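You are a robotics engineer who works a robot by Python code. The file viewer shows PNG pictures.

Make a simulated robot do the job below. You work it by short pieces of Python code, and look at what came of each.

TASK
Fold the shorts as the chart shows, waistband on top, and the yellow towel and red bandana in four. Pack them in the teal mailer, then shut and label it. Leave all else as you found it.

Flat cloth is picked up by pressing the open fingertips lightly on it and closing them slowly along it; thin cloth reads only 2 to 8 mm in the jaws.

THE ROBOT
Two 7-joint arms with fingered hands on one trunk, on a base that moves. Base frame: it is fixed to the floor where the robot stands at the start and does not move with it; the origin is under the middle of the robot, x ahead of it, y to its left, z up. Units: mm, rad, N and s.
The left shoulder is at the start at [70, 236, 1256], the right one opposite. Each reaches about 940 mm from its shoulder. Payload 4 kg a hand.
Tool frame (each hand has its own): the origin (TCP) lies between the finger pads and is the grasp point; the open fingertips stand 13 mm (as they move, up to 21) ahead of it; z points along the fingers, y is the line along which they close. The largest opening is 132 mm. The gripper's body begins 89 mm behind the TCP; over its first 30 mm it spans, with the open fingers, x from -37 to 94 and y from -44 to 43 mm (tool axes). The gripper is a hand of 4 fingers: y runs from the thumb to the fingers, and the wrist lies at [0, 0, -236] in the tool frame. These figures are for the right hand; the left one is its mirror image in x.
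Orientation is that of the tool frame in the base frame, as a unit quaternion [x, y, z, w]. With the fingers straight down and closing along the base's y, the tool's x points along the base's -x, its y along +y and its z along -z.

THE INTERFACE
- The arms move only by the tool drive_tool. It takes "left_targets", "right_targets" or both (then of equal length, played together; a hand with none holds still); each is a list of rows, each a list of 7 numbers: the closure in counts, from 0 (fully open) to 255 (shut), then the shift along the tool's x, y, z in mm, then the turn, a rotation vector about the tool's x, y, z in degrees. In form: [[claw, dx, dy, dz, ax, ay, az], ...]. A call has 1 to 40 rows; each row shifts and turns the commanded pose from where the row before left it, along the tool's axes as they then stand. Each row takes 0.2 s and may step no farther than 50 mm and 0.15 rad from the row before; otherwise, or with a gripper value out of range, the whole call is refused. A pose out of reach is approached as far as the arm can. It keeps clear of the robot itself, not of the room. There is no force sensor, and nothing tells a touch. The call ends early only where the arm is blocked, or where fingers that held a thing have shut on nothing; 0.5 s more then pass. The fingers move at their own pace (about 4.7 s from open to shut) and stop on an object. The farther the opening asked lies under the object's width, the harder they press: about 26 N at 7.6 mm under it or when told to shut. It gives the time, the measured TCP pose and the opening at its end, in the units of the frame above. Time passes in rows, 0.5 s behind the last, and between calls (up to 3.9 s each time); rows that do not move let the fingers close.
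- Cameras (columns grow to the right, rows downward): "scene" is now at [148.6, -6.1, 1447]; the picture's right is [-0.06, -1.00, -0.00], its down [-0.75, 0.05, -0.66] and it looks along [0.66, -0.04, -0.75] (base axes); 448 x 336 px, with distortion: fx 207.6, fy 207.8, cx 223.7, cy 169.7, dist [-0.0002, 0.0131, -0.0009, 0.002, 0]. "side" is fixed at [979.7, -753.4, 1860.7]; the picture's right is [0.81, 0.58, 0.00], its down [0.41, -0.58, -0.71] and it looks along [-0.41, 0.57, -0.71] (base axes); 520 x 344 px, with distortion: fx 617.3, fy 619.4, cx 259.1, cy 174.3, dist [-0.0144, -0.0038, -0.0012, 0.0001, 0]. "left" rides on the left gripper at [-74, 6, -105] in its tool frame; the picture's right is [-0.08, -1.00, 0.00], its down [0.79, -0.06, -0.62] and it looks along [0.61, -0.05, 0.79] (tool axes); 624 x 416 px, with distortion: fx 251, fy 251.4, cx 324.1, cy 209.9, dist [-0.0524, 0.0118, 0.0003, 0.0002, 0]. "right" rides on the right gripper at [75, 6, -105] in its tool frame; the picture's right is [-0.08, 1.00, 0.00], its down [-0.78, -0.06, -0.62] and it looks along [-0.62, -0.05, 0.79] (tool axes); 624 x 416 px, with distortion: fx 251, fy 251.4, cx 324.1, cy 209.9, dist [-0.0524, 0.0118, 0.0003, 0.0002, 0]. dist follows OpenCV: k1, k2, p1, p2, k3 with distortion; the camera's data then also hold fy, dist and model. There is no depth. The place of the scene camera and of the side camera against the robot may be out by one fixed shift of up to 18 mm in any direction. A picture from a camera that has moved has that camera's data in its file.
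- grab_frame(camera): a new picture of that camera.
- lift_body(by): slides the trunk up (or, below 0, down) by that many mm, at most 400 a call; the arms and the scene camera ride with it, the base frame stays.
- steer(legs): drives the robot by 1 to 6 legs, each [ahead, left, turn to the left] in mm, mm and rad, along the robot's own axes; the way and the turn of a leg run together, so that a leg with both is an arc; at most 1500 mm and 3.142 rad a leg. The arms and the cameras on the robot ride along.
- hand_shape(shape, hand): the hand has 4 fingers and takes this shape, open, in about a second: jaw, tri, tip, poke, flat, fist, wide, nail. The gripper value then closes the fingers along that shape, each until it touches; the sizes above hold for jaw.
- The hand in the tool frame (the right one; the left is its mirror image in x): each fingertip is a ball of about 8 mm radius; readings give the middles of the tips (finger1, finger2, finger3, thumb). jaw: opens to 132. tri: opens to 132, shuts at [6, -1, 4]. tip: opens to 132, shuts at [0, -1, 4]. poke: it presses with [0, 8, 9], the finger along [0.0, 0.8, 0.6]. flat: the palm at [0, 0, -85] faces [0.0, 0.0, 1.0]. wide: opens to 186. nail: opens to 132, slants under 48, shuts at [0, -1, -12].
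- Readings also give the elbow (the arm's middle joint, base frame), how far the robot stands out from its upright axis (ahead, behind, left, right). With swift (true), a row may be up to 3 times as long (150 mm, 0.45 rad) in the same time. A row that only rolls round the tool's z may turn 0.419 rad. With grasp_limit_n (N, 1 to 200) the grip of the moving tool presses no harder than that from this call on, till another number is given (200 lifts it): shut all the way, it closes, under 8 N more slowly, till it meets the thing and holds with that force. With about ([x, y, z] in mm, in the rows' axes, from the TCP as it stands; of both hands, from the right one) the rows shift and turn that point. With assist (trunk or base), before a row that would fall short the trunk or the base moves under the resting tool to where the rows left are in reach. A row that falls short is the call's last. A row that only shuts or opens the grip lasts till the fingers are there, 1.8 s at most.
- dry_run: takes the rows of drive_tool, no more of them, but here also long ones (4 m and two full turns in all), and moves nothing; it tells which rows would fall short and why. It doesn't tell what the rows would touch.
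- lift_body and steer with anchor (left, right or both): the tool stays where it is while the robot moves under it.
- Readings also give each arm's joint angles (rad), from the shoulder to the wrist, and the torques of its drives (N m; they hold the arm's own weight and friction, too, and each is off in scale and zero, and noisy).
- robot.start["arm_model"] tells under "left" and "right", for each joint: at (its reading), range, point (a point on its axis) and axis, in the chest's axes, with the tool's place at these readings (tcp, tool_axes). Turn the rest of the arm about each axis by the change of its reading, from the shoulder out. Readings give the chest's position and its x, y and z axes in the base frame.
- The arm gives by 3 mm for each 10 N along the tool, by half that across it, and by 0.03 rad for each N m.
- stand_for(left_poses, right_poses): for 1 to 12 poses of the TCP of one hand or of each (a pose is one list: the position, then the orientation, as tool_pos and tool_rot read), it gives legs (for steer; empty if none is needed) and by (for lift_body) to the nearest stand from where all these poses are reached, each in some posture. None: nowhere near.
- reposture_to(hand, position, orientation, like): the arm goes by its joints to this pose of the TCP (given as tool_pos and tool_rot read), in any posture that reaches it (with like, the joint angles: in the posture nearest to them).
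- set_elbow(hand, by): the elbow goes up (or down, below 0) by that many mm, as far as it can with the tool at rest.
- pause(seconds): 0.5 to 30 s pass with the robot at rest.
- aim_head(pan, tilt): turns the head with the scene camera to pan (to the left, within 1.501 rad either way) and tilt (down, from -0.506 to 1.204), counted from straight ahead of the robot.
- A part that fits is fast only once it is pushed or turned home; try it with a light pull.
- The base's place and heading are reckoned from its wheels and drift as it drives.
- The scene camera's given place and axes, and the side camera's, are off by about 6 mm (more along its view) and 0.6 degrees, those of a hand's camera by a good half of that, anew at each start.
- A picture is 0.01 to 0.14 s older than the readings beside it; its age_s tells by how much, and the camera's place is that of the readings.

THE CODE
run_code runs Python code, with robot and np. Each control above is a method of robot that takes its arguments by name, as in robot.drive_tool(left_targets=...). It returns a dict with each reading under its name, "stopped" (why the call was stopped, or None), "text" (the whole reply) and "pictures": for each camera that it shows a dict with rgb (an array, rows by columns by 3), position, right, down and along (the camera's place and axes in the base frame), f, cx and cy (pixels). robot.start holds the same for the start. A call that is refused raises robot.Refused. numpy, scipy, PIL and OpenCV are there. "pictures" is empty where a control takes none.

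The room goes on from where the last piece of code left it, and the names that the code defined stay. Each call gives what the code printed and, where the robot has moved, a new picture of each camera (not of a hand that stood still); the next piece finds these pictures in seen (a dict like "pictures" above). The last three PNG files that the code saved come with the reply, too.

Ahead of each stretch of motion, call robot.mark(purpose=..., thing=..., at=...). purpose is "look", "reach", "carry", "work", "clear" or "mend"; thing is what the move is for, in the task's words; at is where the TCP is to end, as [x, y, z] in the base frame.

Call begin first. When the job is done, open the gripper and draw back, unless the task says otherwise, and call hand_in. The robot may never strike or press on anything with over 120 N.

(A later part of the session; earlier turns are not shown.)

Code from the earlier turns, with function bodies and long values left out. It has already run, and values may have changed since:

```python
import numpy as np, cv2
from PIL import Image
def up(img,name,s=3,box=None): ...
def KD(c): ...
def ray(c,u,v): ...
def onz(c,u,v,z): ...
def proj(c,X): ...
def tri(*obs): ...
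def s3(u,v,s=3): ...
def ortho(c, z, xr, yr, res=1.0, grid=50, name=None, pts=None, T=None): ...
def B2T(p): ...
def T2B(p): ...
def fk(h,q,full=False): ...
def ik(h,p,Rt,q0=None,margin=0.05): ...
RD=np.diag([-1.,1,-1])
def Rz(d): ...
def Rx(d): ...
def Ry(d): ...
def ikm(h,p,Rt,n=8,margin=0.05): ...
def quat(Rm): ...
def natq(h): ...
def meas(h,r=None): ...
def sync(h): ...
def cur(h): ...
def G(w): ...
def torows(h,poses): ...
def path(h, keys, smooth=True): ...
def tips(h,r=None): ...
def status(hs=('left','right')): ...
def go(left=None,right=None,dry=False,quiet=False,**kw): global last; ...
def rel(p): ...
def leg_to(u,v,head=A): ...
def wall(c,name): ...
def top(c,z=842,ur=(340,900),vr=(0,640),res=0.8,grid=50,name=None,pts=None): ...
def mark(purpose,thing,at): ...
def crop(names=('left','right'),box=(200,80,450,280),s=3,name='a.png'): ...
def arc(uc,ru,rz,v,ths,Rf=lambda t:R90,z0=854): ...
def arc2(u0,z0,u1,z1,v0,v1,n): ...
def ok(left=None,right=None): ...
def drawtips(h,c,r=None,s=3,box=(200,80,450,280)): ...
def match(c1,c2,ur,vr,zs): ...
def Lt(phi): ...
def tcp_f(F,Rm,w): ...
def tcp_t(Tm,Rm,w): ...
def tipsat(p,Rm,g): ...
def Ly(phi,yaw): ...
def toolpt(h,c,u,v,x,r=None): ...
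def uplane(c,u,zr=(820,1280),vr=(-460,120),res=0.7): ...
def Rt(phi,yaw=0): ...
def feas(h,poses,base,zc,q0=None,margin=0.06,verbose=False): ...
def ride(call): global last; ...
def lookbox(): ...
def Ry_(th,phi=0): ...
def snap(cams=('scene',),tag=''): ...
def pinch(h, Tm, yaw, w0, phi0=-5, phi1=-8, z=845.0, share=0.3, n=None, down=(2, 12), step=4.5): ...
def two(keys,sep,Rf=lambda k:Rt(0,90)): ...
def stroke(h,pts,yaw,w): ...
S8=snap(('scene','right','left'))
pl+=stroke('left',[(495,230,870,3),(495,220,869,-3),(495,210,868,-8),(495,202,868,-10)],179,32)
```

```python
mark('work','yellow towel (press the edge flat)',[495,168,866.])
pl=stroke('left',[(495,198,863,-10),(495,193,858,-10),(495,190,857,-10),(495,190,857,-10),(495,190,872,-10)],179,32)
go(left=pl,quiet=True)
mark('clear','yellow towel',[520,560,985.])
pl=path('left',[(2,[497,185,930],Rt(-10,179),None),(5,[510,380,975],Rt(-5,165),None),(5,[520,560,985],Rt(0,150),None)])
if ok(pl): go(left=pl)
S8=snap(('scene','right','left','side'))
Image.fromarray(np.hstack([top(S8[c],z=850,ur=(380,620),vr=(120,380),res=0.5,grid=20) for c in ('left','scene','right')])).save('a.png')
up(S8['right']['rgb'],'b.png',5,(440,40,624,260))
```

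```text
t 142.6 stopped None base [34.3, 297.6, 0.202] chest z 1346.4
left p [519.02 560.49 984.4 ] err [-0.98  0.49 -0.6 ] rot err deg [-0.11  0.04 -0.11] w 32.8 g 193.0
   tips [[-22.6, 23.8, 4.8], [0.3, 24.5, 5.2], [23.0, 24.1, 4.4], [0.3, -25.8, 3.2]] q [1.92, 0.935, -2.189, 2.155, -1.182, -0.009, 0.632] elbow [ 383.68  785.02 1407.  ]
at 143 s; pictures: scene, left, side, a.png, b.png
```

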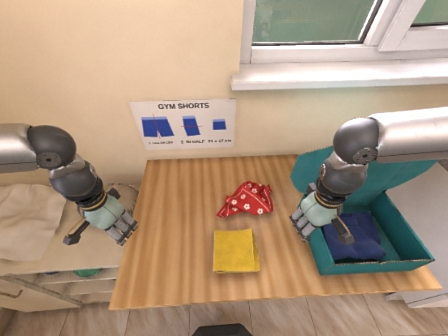

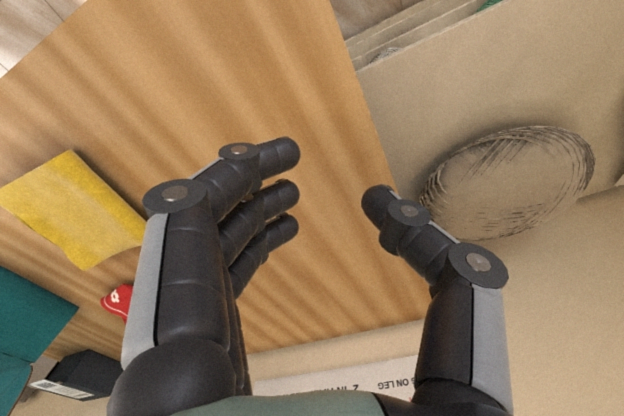

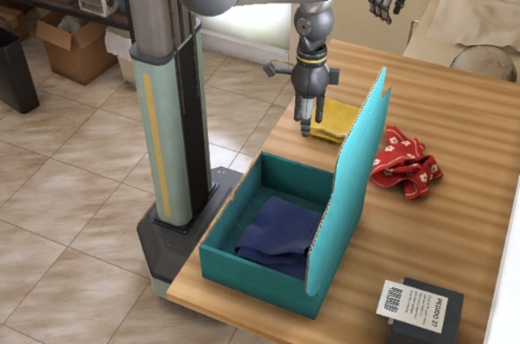

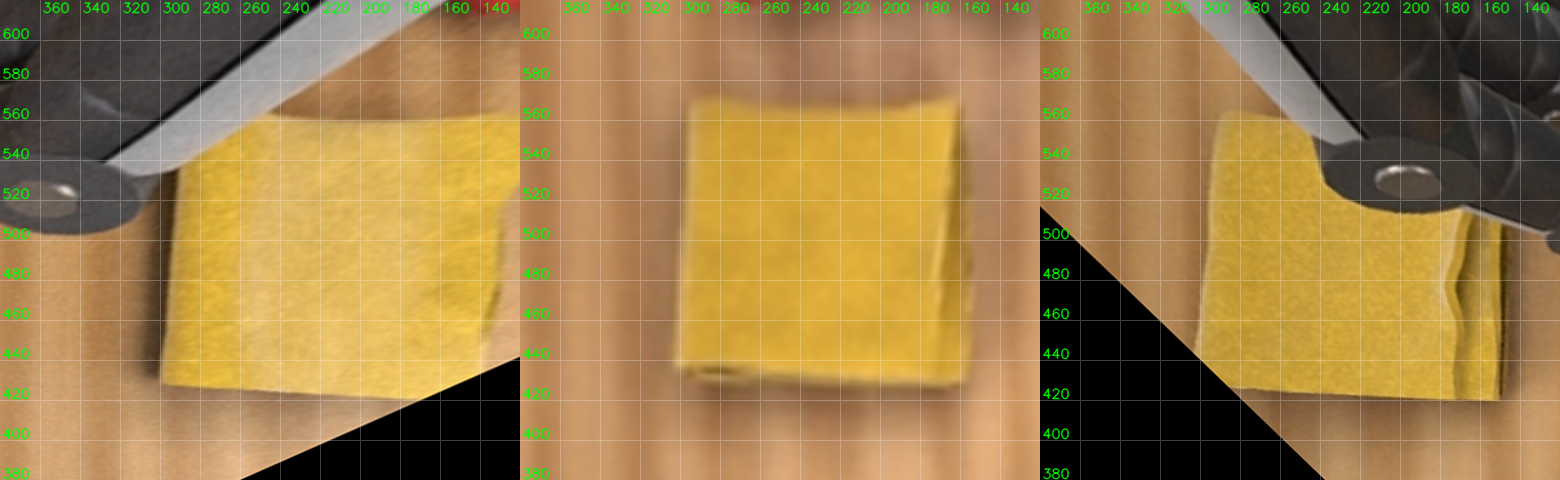

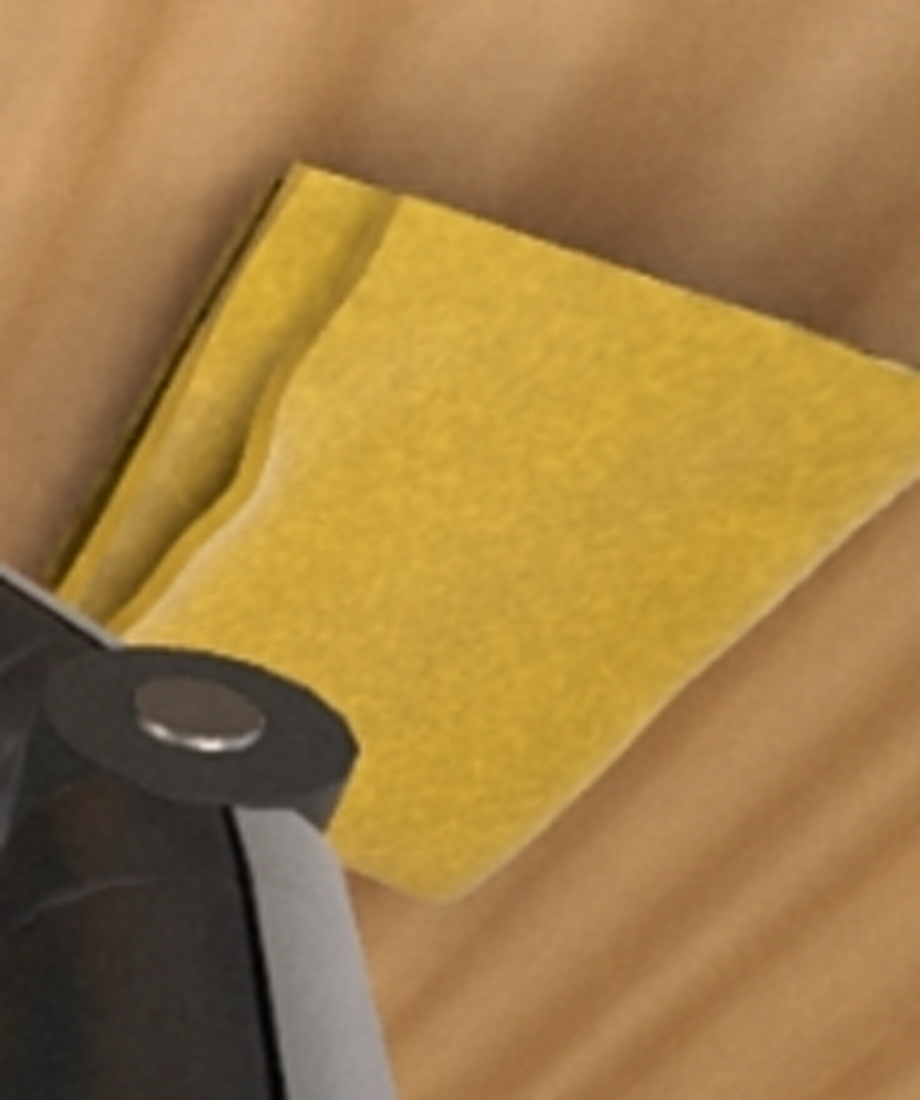

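```python
R13=Rt(13,-3);tg=tcp_f([496,307,878],R13,33)
mark('reach','folded towel',tg-[0,0,31])
pr=path('right',[(5,[492,190,965],Rt(10,3),None),(5,tg,R13,G(33))])
if ok(None,pr): go(right=pr)
S8=snap(('right',))
top(S8['right'],z=848,ur=(420,590),vr=(210,350),res=0.25,grid=20,pts=tips('right'),name='a.png');print(tips('right'))
```

```text
t 145.7 stopped None base [34.3, 297.6, 0.202] chest z 1346.0
right p [494.99 283.65 888.  ] err [ 0.2  -0.15 -0.5 ] rot err deg [-0.16 -0.13 -0.01] w 32.0 g 191.0
   tips [[23.0, 24.0, 5.3], [0.6, 24.6, 5.4], [-23.5, 24.1, 5.0], [-0.2, -26.0, 4.1]] q [1.609, -0.106, -2.117, 1.67, -1.244, 0.035, 1.812] elbow [ 506.69  112.84 1343.  ]
[[473.21 306.99 877.32]
 [495.6  306.38 877.14]
 [519.65 304.72 877.71]
 [493.8  257.42 889.92]]
at 146 s; pictures: scene, right, side, a.png
```

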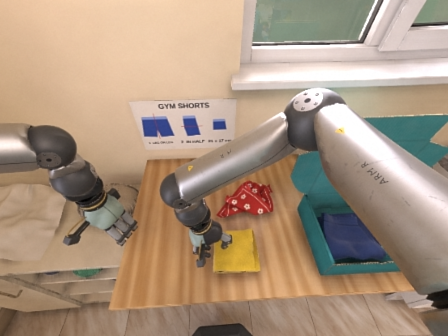

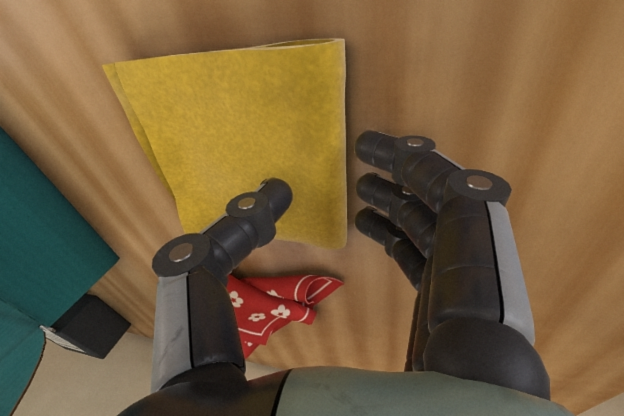

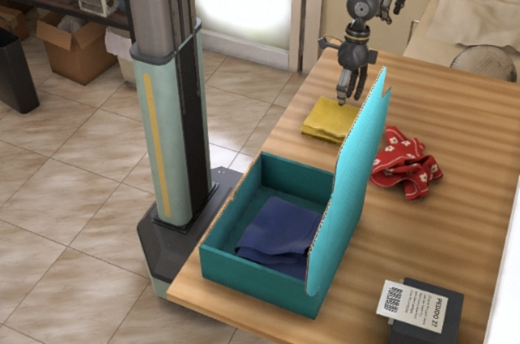

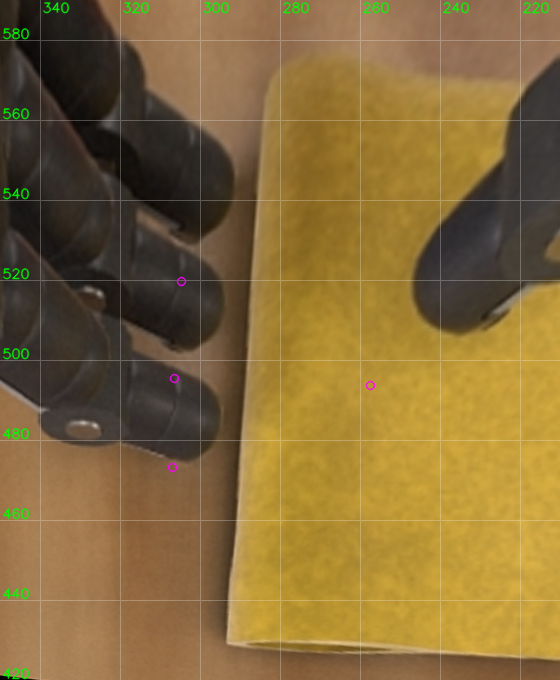

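```python
def scoop(h,F,yaw,w0,phi0,phi1,wend,z=845.):
    R0=Rt(phi0,yaw);d=(Rz(yaw)@RD)[:,1]
    out=path(h,[(2,tcp_f([F[0],F[1],z+12],R0,w0),R0,G(w0)),(2,tcp_f([F[0],F[1],z-0.5],R0,w0),R0,G(w0))])
    T0=np.array([F[0],F[1],z+1])-d*(w0+18)*np.cos(np.radians(phi0));n=int(np.ceil(w0/5))
    for i in range(1,n+3):
        s=min(i/n,1);w=w0*(1-s);we=max(w,wend);phi=phi0+(phi1-phi0)*s**1.3;Rm=Rt(phi,yaw)
        out.append((tcp_f(T0+d*(we+18)*np.cos(np.radians(phi)),Rm,we),Rm,G(w)))
    return out
pr=scoop('right',(497,299),-4,33,11,28,7)
if ok(None,pr): go(right=pr,grasp_limit_n=10);print(tips('right'))
_=crop(('right',),box=(100,0,480,300),s=3)
```

```text
t 148.8 stopped None base [34.3, 297.6, 0.202] chest z 1346.0
right p [494.58 263.61 857.4 ] err [0.11 0.76 1.35] rot err deg [0.16 0.06 0.1 ] w 15.5 g 255.0
   tips [[22.9, 11.9, 4.5], [0.6, 14.4, 4.3], [-23.0, 12.0, 3.4], [-0.2, -14.3, 2.4]] q [1.501, -0.311, -2.236, 1.377, -1.403, 0.145, 1.747] elbow [ 485.19  179.55 1304.  ]
[[472.29 273.57 847.89]
 [494.7  274.35 846.87]
 [518.13 271.05 848.76]
 [493.85 249.86 861.96]]
at 149 s; pictures: scene, right, side, a.png
```

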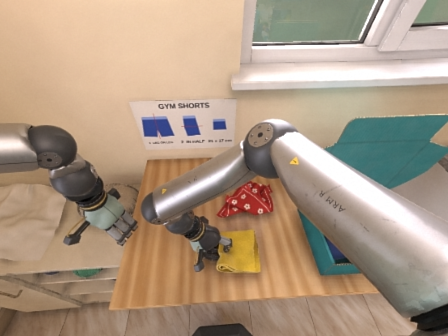

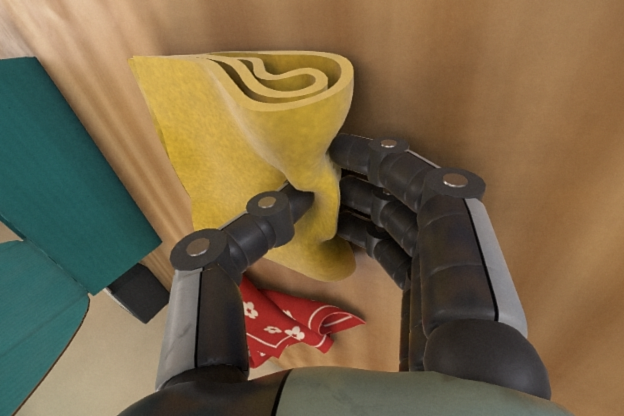

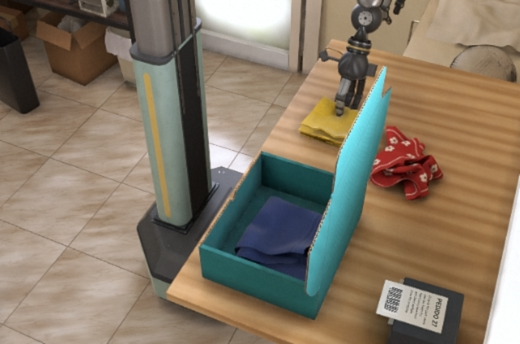

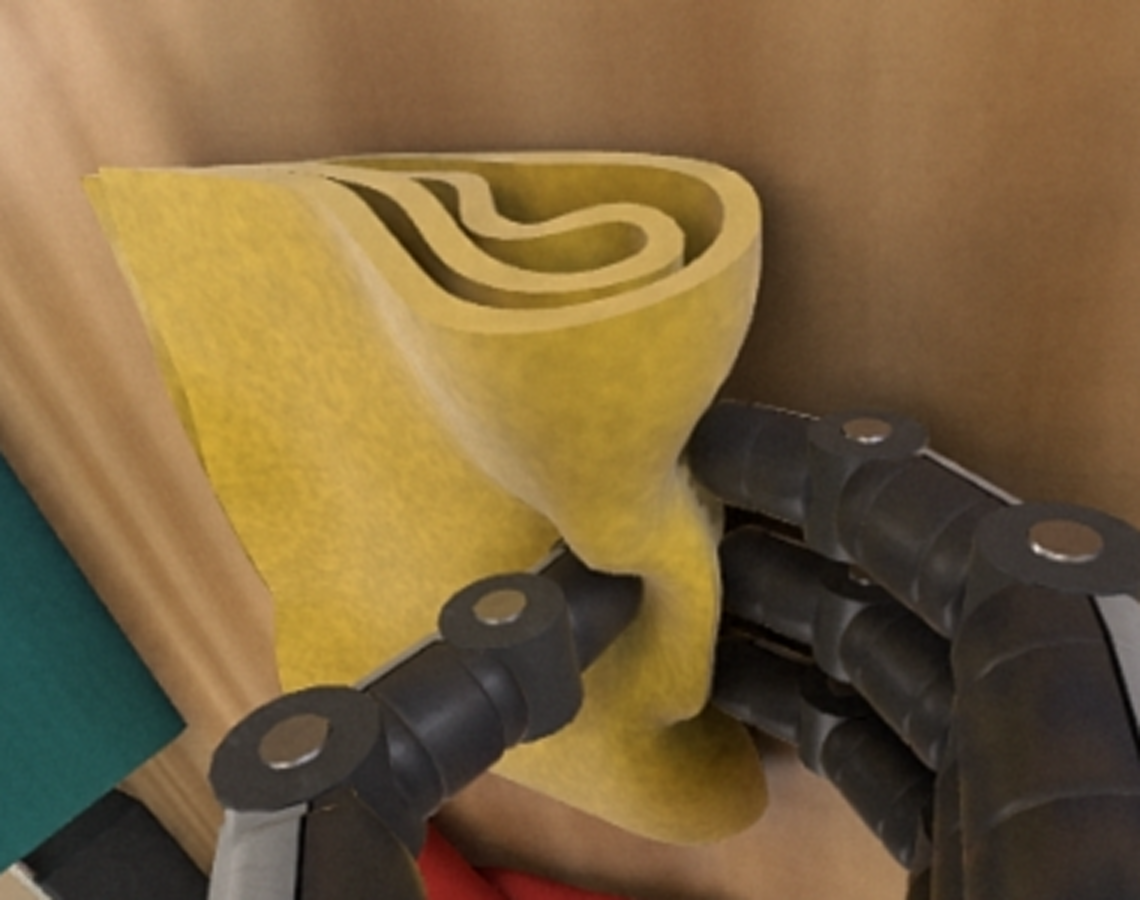

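```python
mark('carry','folded towel',[525,-130,890.])
pr=path('right',[(3,[497,245,900],Rt(25,-3),255),(5,[505,150,1040],Rt(25,0),255),(5,[520,-50,1075],Rt(30,0),255),(5,[525,-232,1030],Rt(38,0),255)])
rest=[(np.array([525,-240,995.]),Rt(40,0),255),(np.array([525,-185,960.]),Rt(38,0),255),(np.array([525,-135,892.]),Rt(30,0),255)]
if ok(None,pr+rest): go(right=pr,grasp_limit_n=10)
S9=lookbox()
```

```text
right hand would fall short: row 17, 18, 19 (row 17: joint 3, 5 at its end (1 is at the shoulder); short by 35.0 mm and 0.035 rad; another posture of the arm reaches the last pose; with assist the robot looks for a place from which the rows are in reach)
right fingertips at the last pose, as now bent (base frame): [[516.0, -22.0, 883.0], [539.0, -15.0, 882.0], [561.0, -13.0, 884.0], [543.0, -38.0, 897.0]]
at 149 s; pictures: scene, side, a.png, b.png
```

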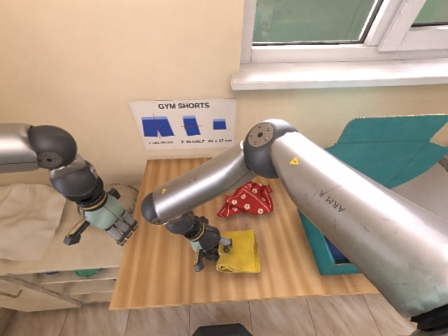

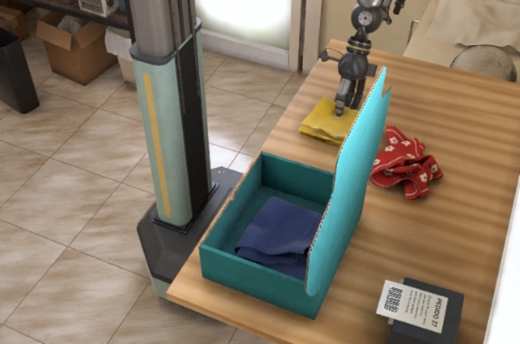

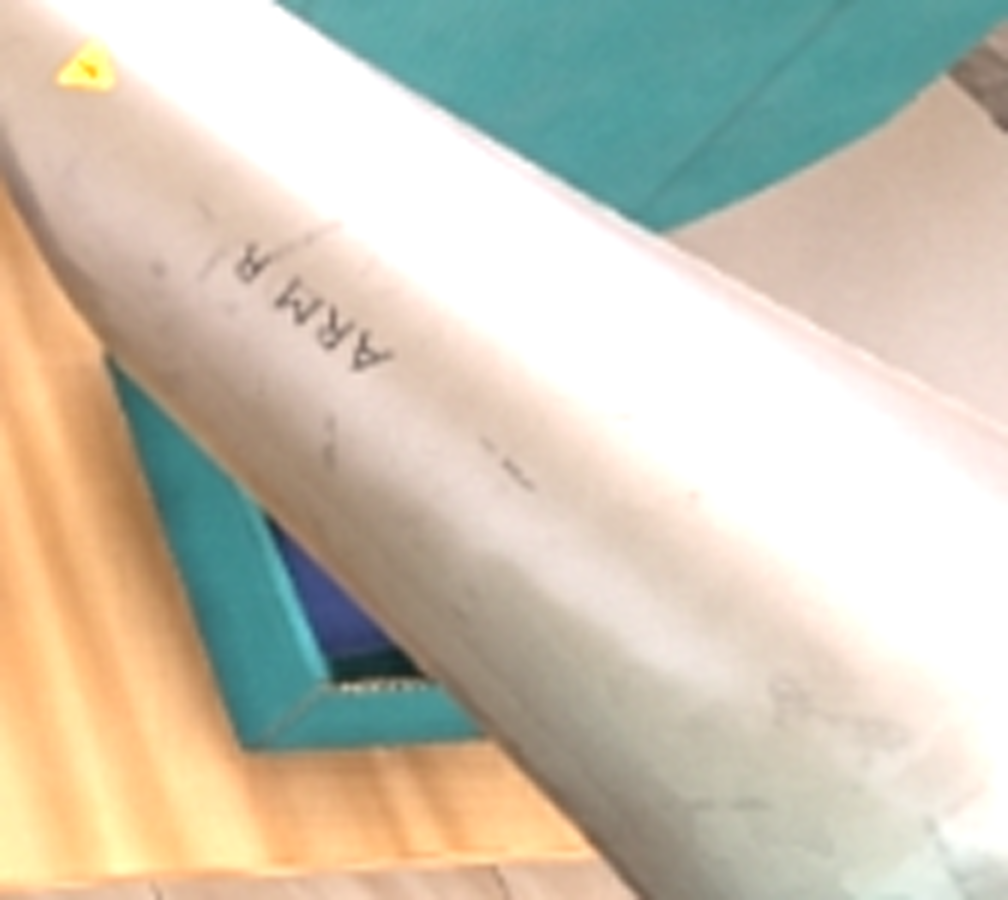

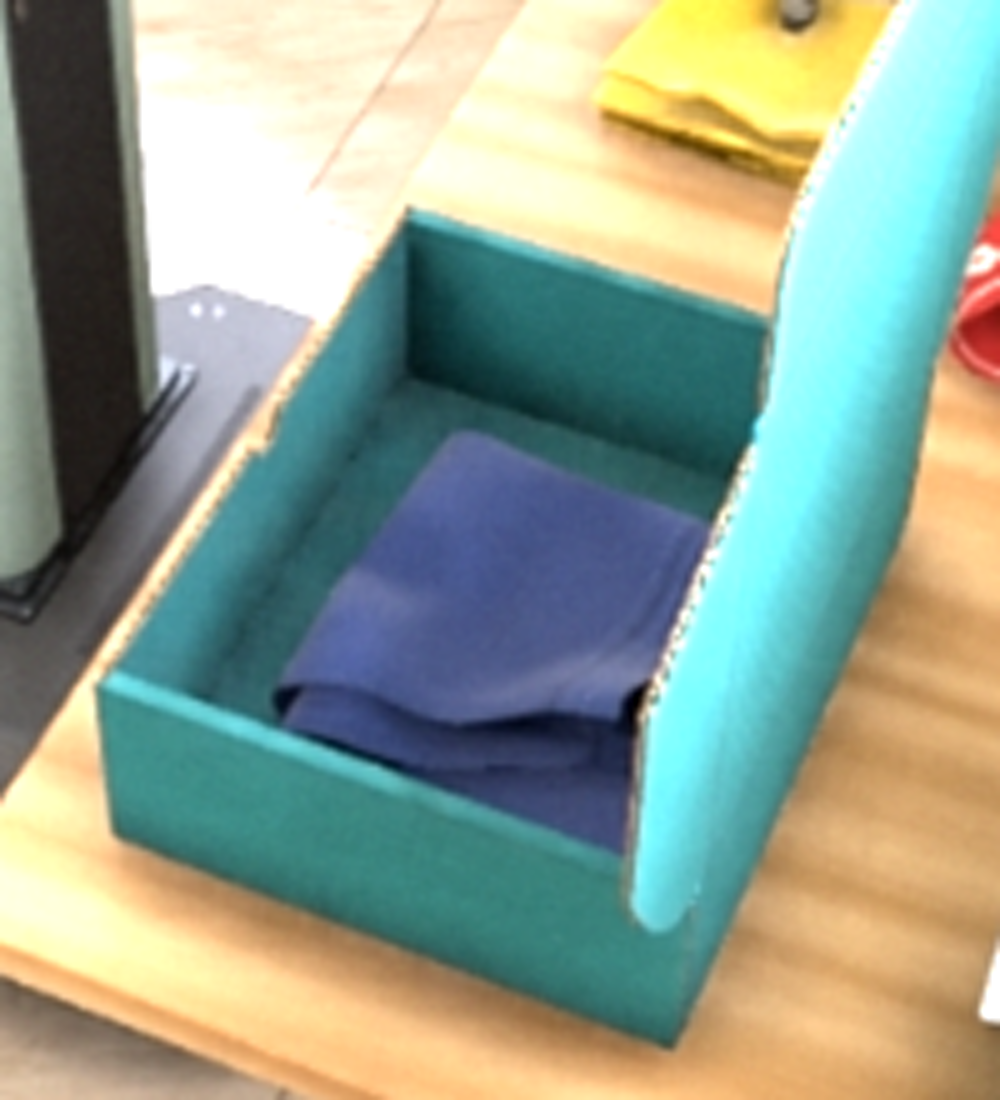

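```python
for phi in (25,18,10):
    pr=path('right',[(3,[497,245,900],Rt(25,-3),255),(5,[505,150,1040],Rt(20,0),255),(5,[520,-50,1075],Rt(phi-5,0),255),(5,[525,-242,1015],Rt(phi,0),255)])
    rest=[(np.array([525,-245,990.]),Rt(phi+3,0),255),(np.array([525,-185,960.]),Rt(phi+5,0),255),(np.array([525,-135,892.]),Rt(30,0),255)]
    if ok(None,pr+rest): print(phi);go(right=pr,grasp_limit_n=10);break
S9=lookbox()
```

```text
25
t 153.7 stopped None base [34.3, 297.5, 0.202] chest z 1345.9
right p [ 524.35 -241.66 1015.5 ] err [-0.65  0.34  0.5 ] rot err deg [ 0.05  0.16 -0.43] w 10.4 g 255.0
   tips [[23.4, 9.3, 3.8], [-0.9, 14.2, 5.0], [-23.1, 10.4, 4.0], [0.3, -12.1, 3.9]] q [2.215, 1.103, -2.56, 1.948, -1.398, -0.209, 0.752] elbow [ 316.93 -253.08 1428.  ]
at 154 s; pictures: scene, right, side, a.png, b.png
```

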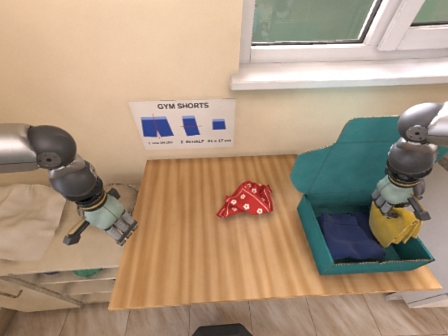

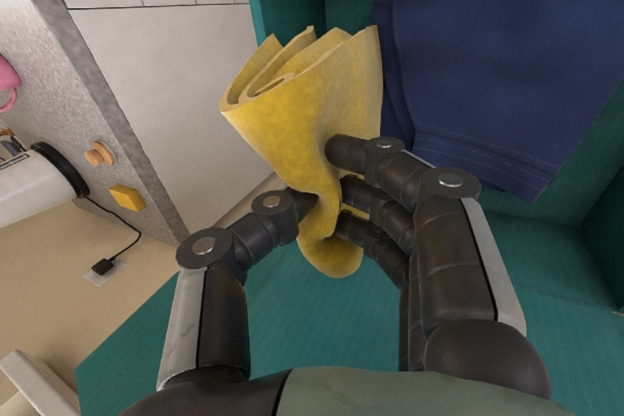

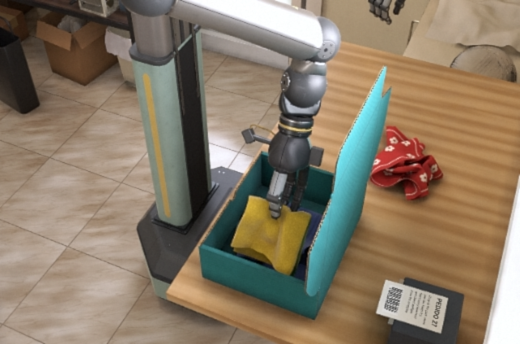

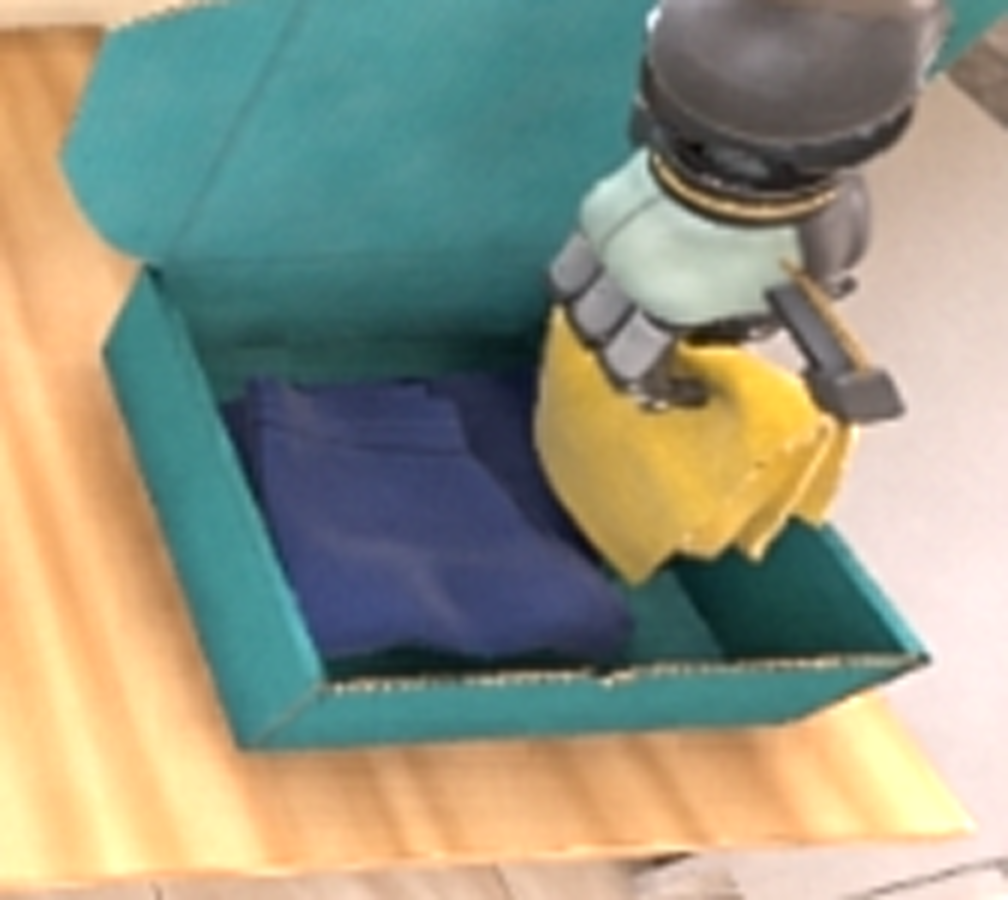

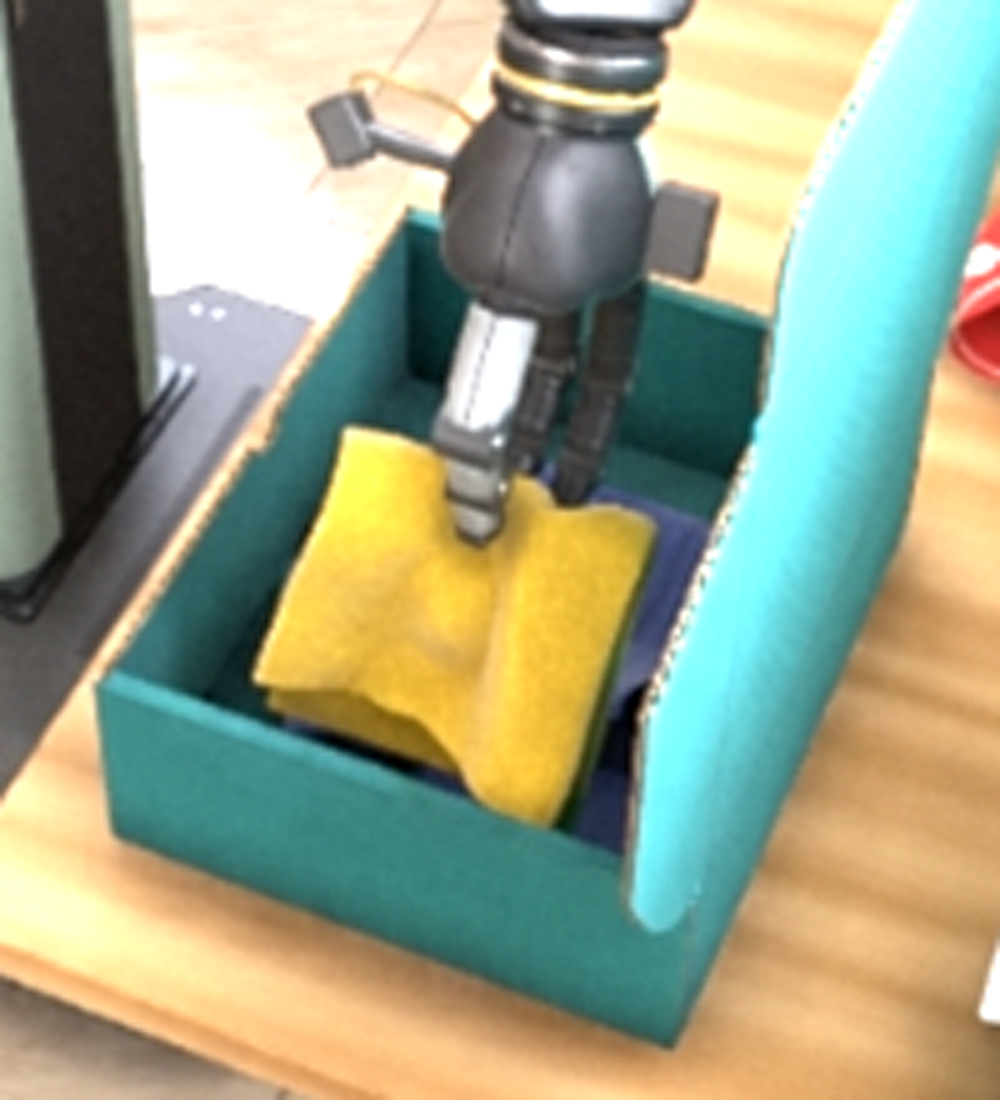

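```python
pr=path('right',[(2,[527,-240,982],Rt(28,0),255),(3,[527,-190,955],Rt(32,0),255),(3,[527,-145,920],Rt(34,0),255),(3,[527,-130,892],Rt(35,0),255)])
if ok(None,pr): 
    go(right=pr,grasp_limit_n=10,quiet=True)
    mark('clear','folded towel',[527,-110,897.])
    pr=path('right',[(7,[527,-110,897],Rt(10,0),G(36))])
    if ok(None,pr): go(right=pr)
S9=lookbox()
```

```text
t 160.0 stopped None base [34.3, 297.5, 0.202] chest z 1350.8
right p [ 526.37 -110.3   897.2 ] err [-0.63 -0.3   0.2 ] rot err deg [-0.15 -0.01 -0.28] w 34.4 g 185.0
   tips [[23.4, 26.1, 6.0], [-0.2, 26.4, 4.2], [-23.3, 25.6, 4.9], [0.5, -28.3, 4.3]] q [1.698, 1.026, -2.236, 1.918, -1.155, -0.236, 0.864] elbow [ 365.83 -234.69 1358.  ]
at 160 s; pictures: scene, right, side, a.png, b.png
```

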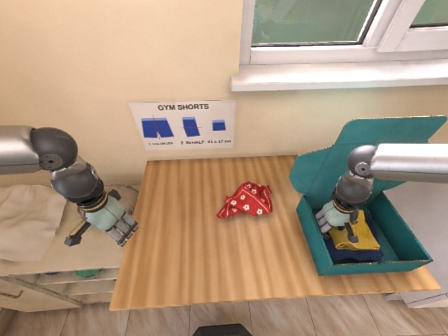

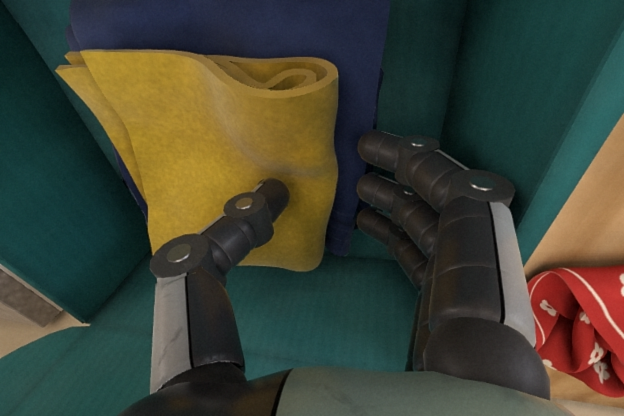

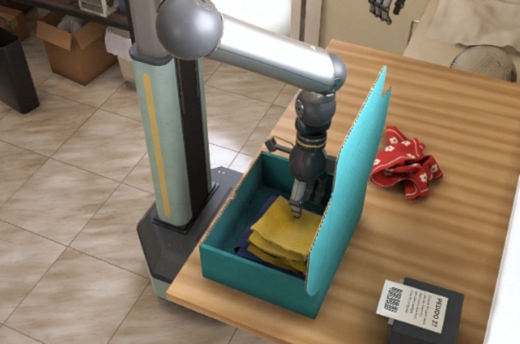

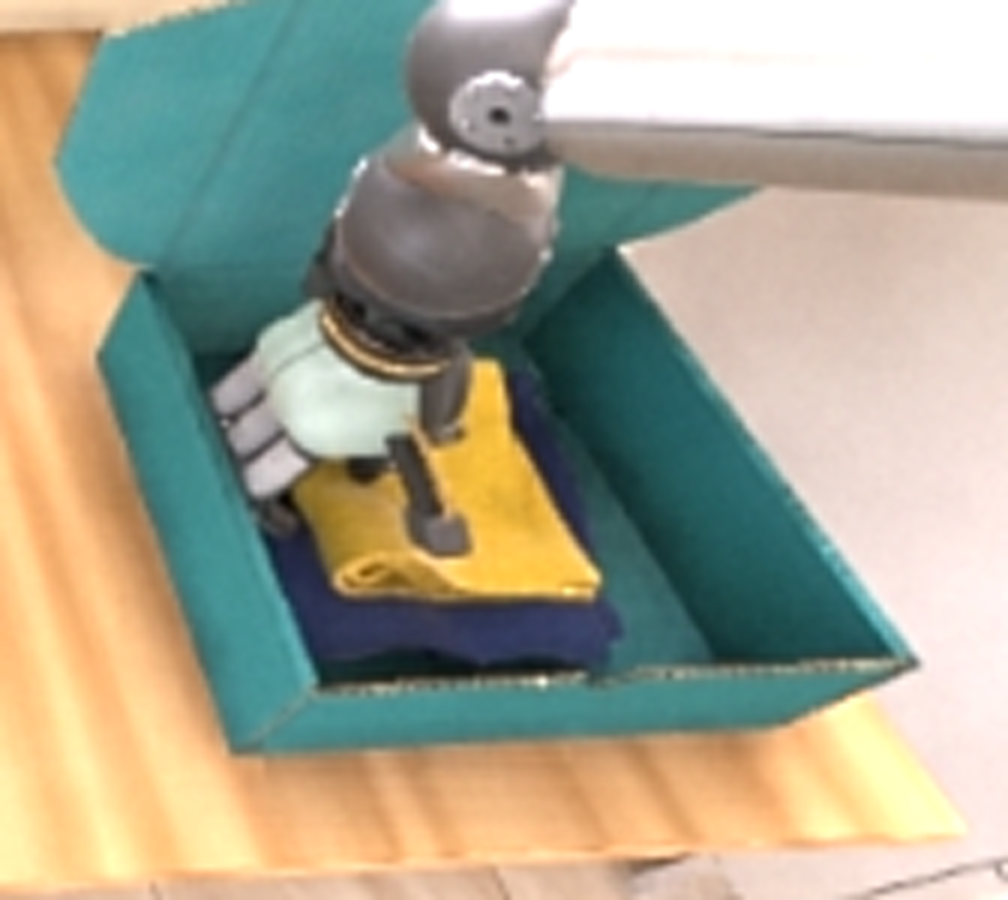

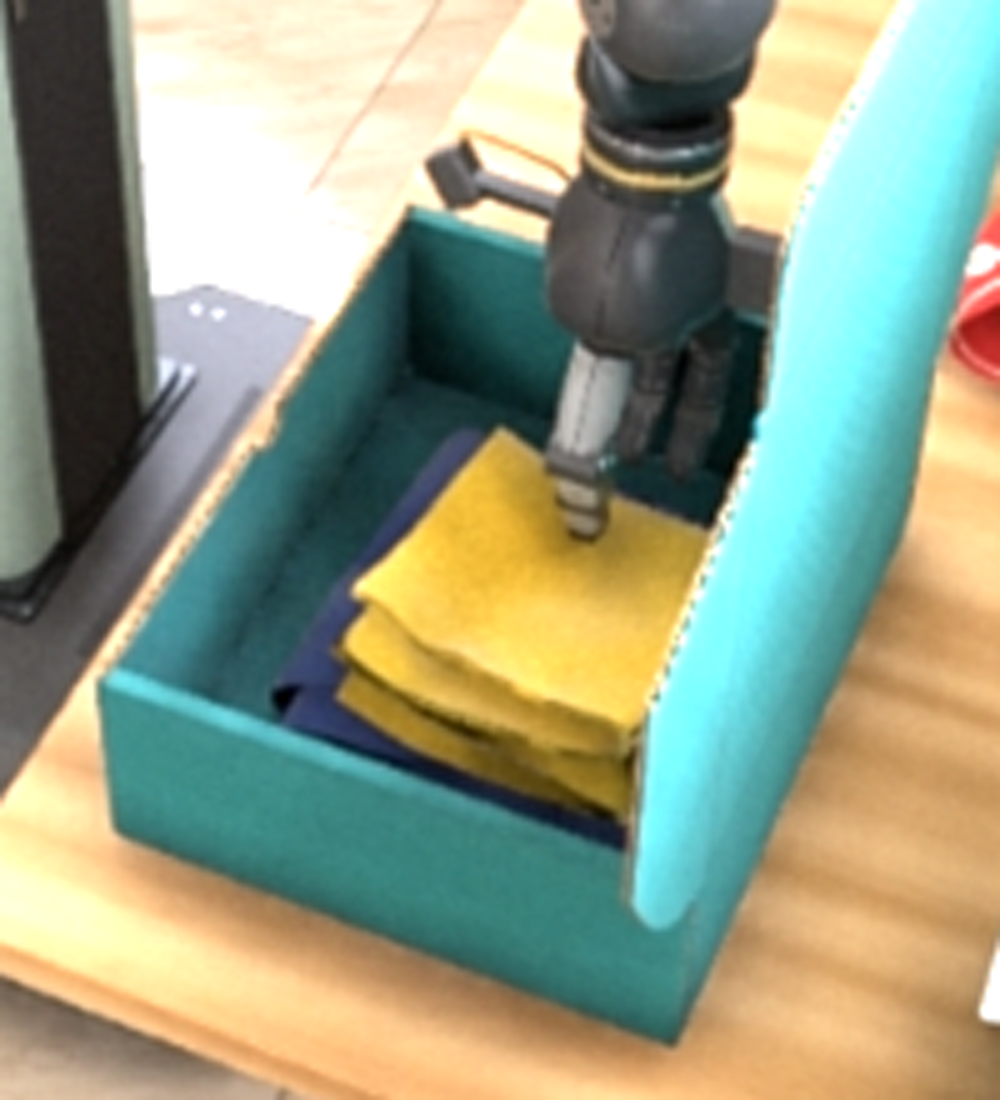

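```python
mark('work','folded towel (press the fold)',[527,-100,890.])
pr=stroke('right',[(527,-137,895,3),(527,-132,890,-4),(527,-126,884,-10),(527,-121,879,-14),(527,-121,879,-14),(527,-123,895,-14)],0,36)
if ok(None,pr): go(right=pr,quiet=True)
mark('clear','folded towel',[560,110,1010.])
pr=path('right',[(3,[525,-98,985],Rt(-8,5),None),(6,[545,110,1010],Rt(0,30),G(27))])
if ok(None,pr): go(right=pr)
S10=snap(('scene','right','left','side'))
up(S10['right']['rgb'],'a.png',2.5);up(S10['side']['rgb'],'b.png',10,(360,115,455,210));up(S10['scene']['rgb'],'c.png',5,(200,160,448,290))
```

```text
Traceback (most recent call last):
  File "code67", line 7, in <module>
    if ok(None,pr): go(right=pr)
                    ~~^^^^^^^^^^
  File "code9", line 51, in go
    last=robot.drive_tool(**args,**kw)
Refused: row 9 steps farther than a row can; nothing moved
at 162 s; pictures: scene, right, side
```

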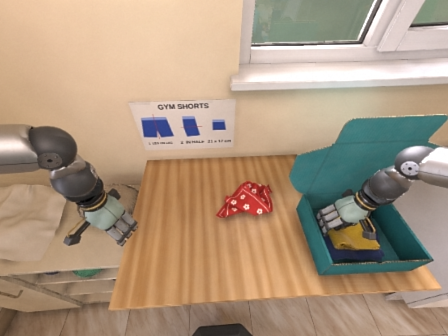

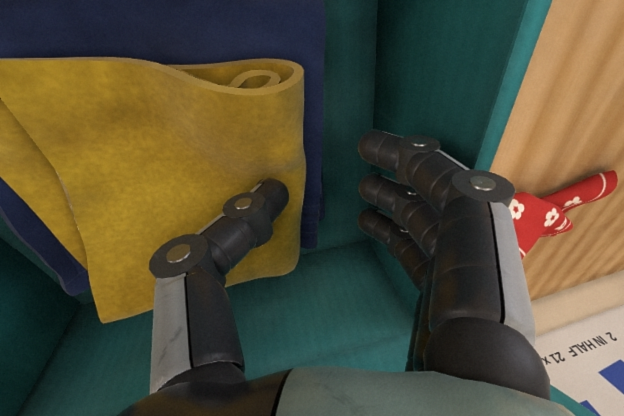

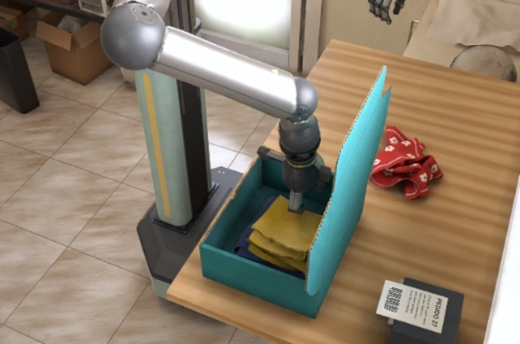

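```python
pr=path('right',[(3,[525,-98,985],Rt(-8,5),None),(5,[540,60,1008],Rt(0,25),G(30)),(2,[545,105,1010],Rt(0,30),G(27))])
if ok(None,pr): go(right=pr)
S10=snap(('scene','right','left','side'))
up(S10['right']['rgb'],'a.png',2.5);up(S10['side']['rgb'],'b.png',10,(360,115,455,210));up(S10['scene']['rgb'],'c.png',5,(200,160,448,290))
```

```text
t 164.4 stopped None base [34.3, 297.6, 0.202] chest z 1350.2
right p [ 544.95  105.26 1010.3 ] err [-0.05  0.26  0.3 ] rot err deg [ 0.11  0.02 -0.22] w 26.6 g 203.0
   tips [[23.0, 21.3, 6.5], [0.8, 22.3, 6.4], [-23.4, 22.5, 5.6], [-0.8, -23.6, 3.8]] q [1.847, 0.677, -2.009, 2.077, -1.237, 0.059, 0.841] elbow [ 444.32 -146.07 1416.1 ]
at 164 s; pictures: scene, right, side, a.png, b.png, c.png
```

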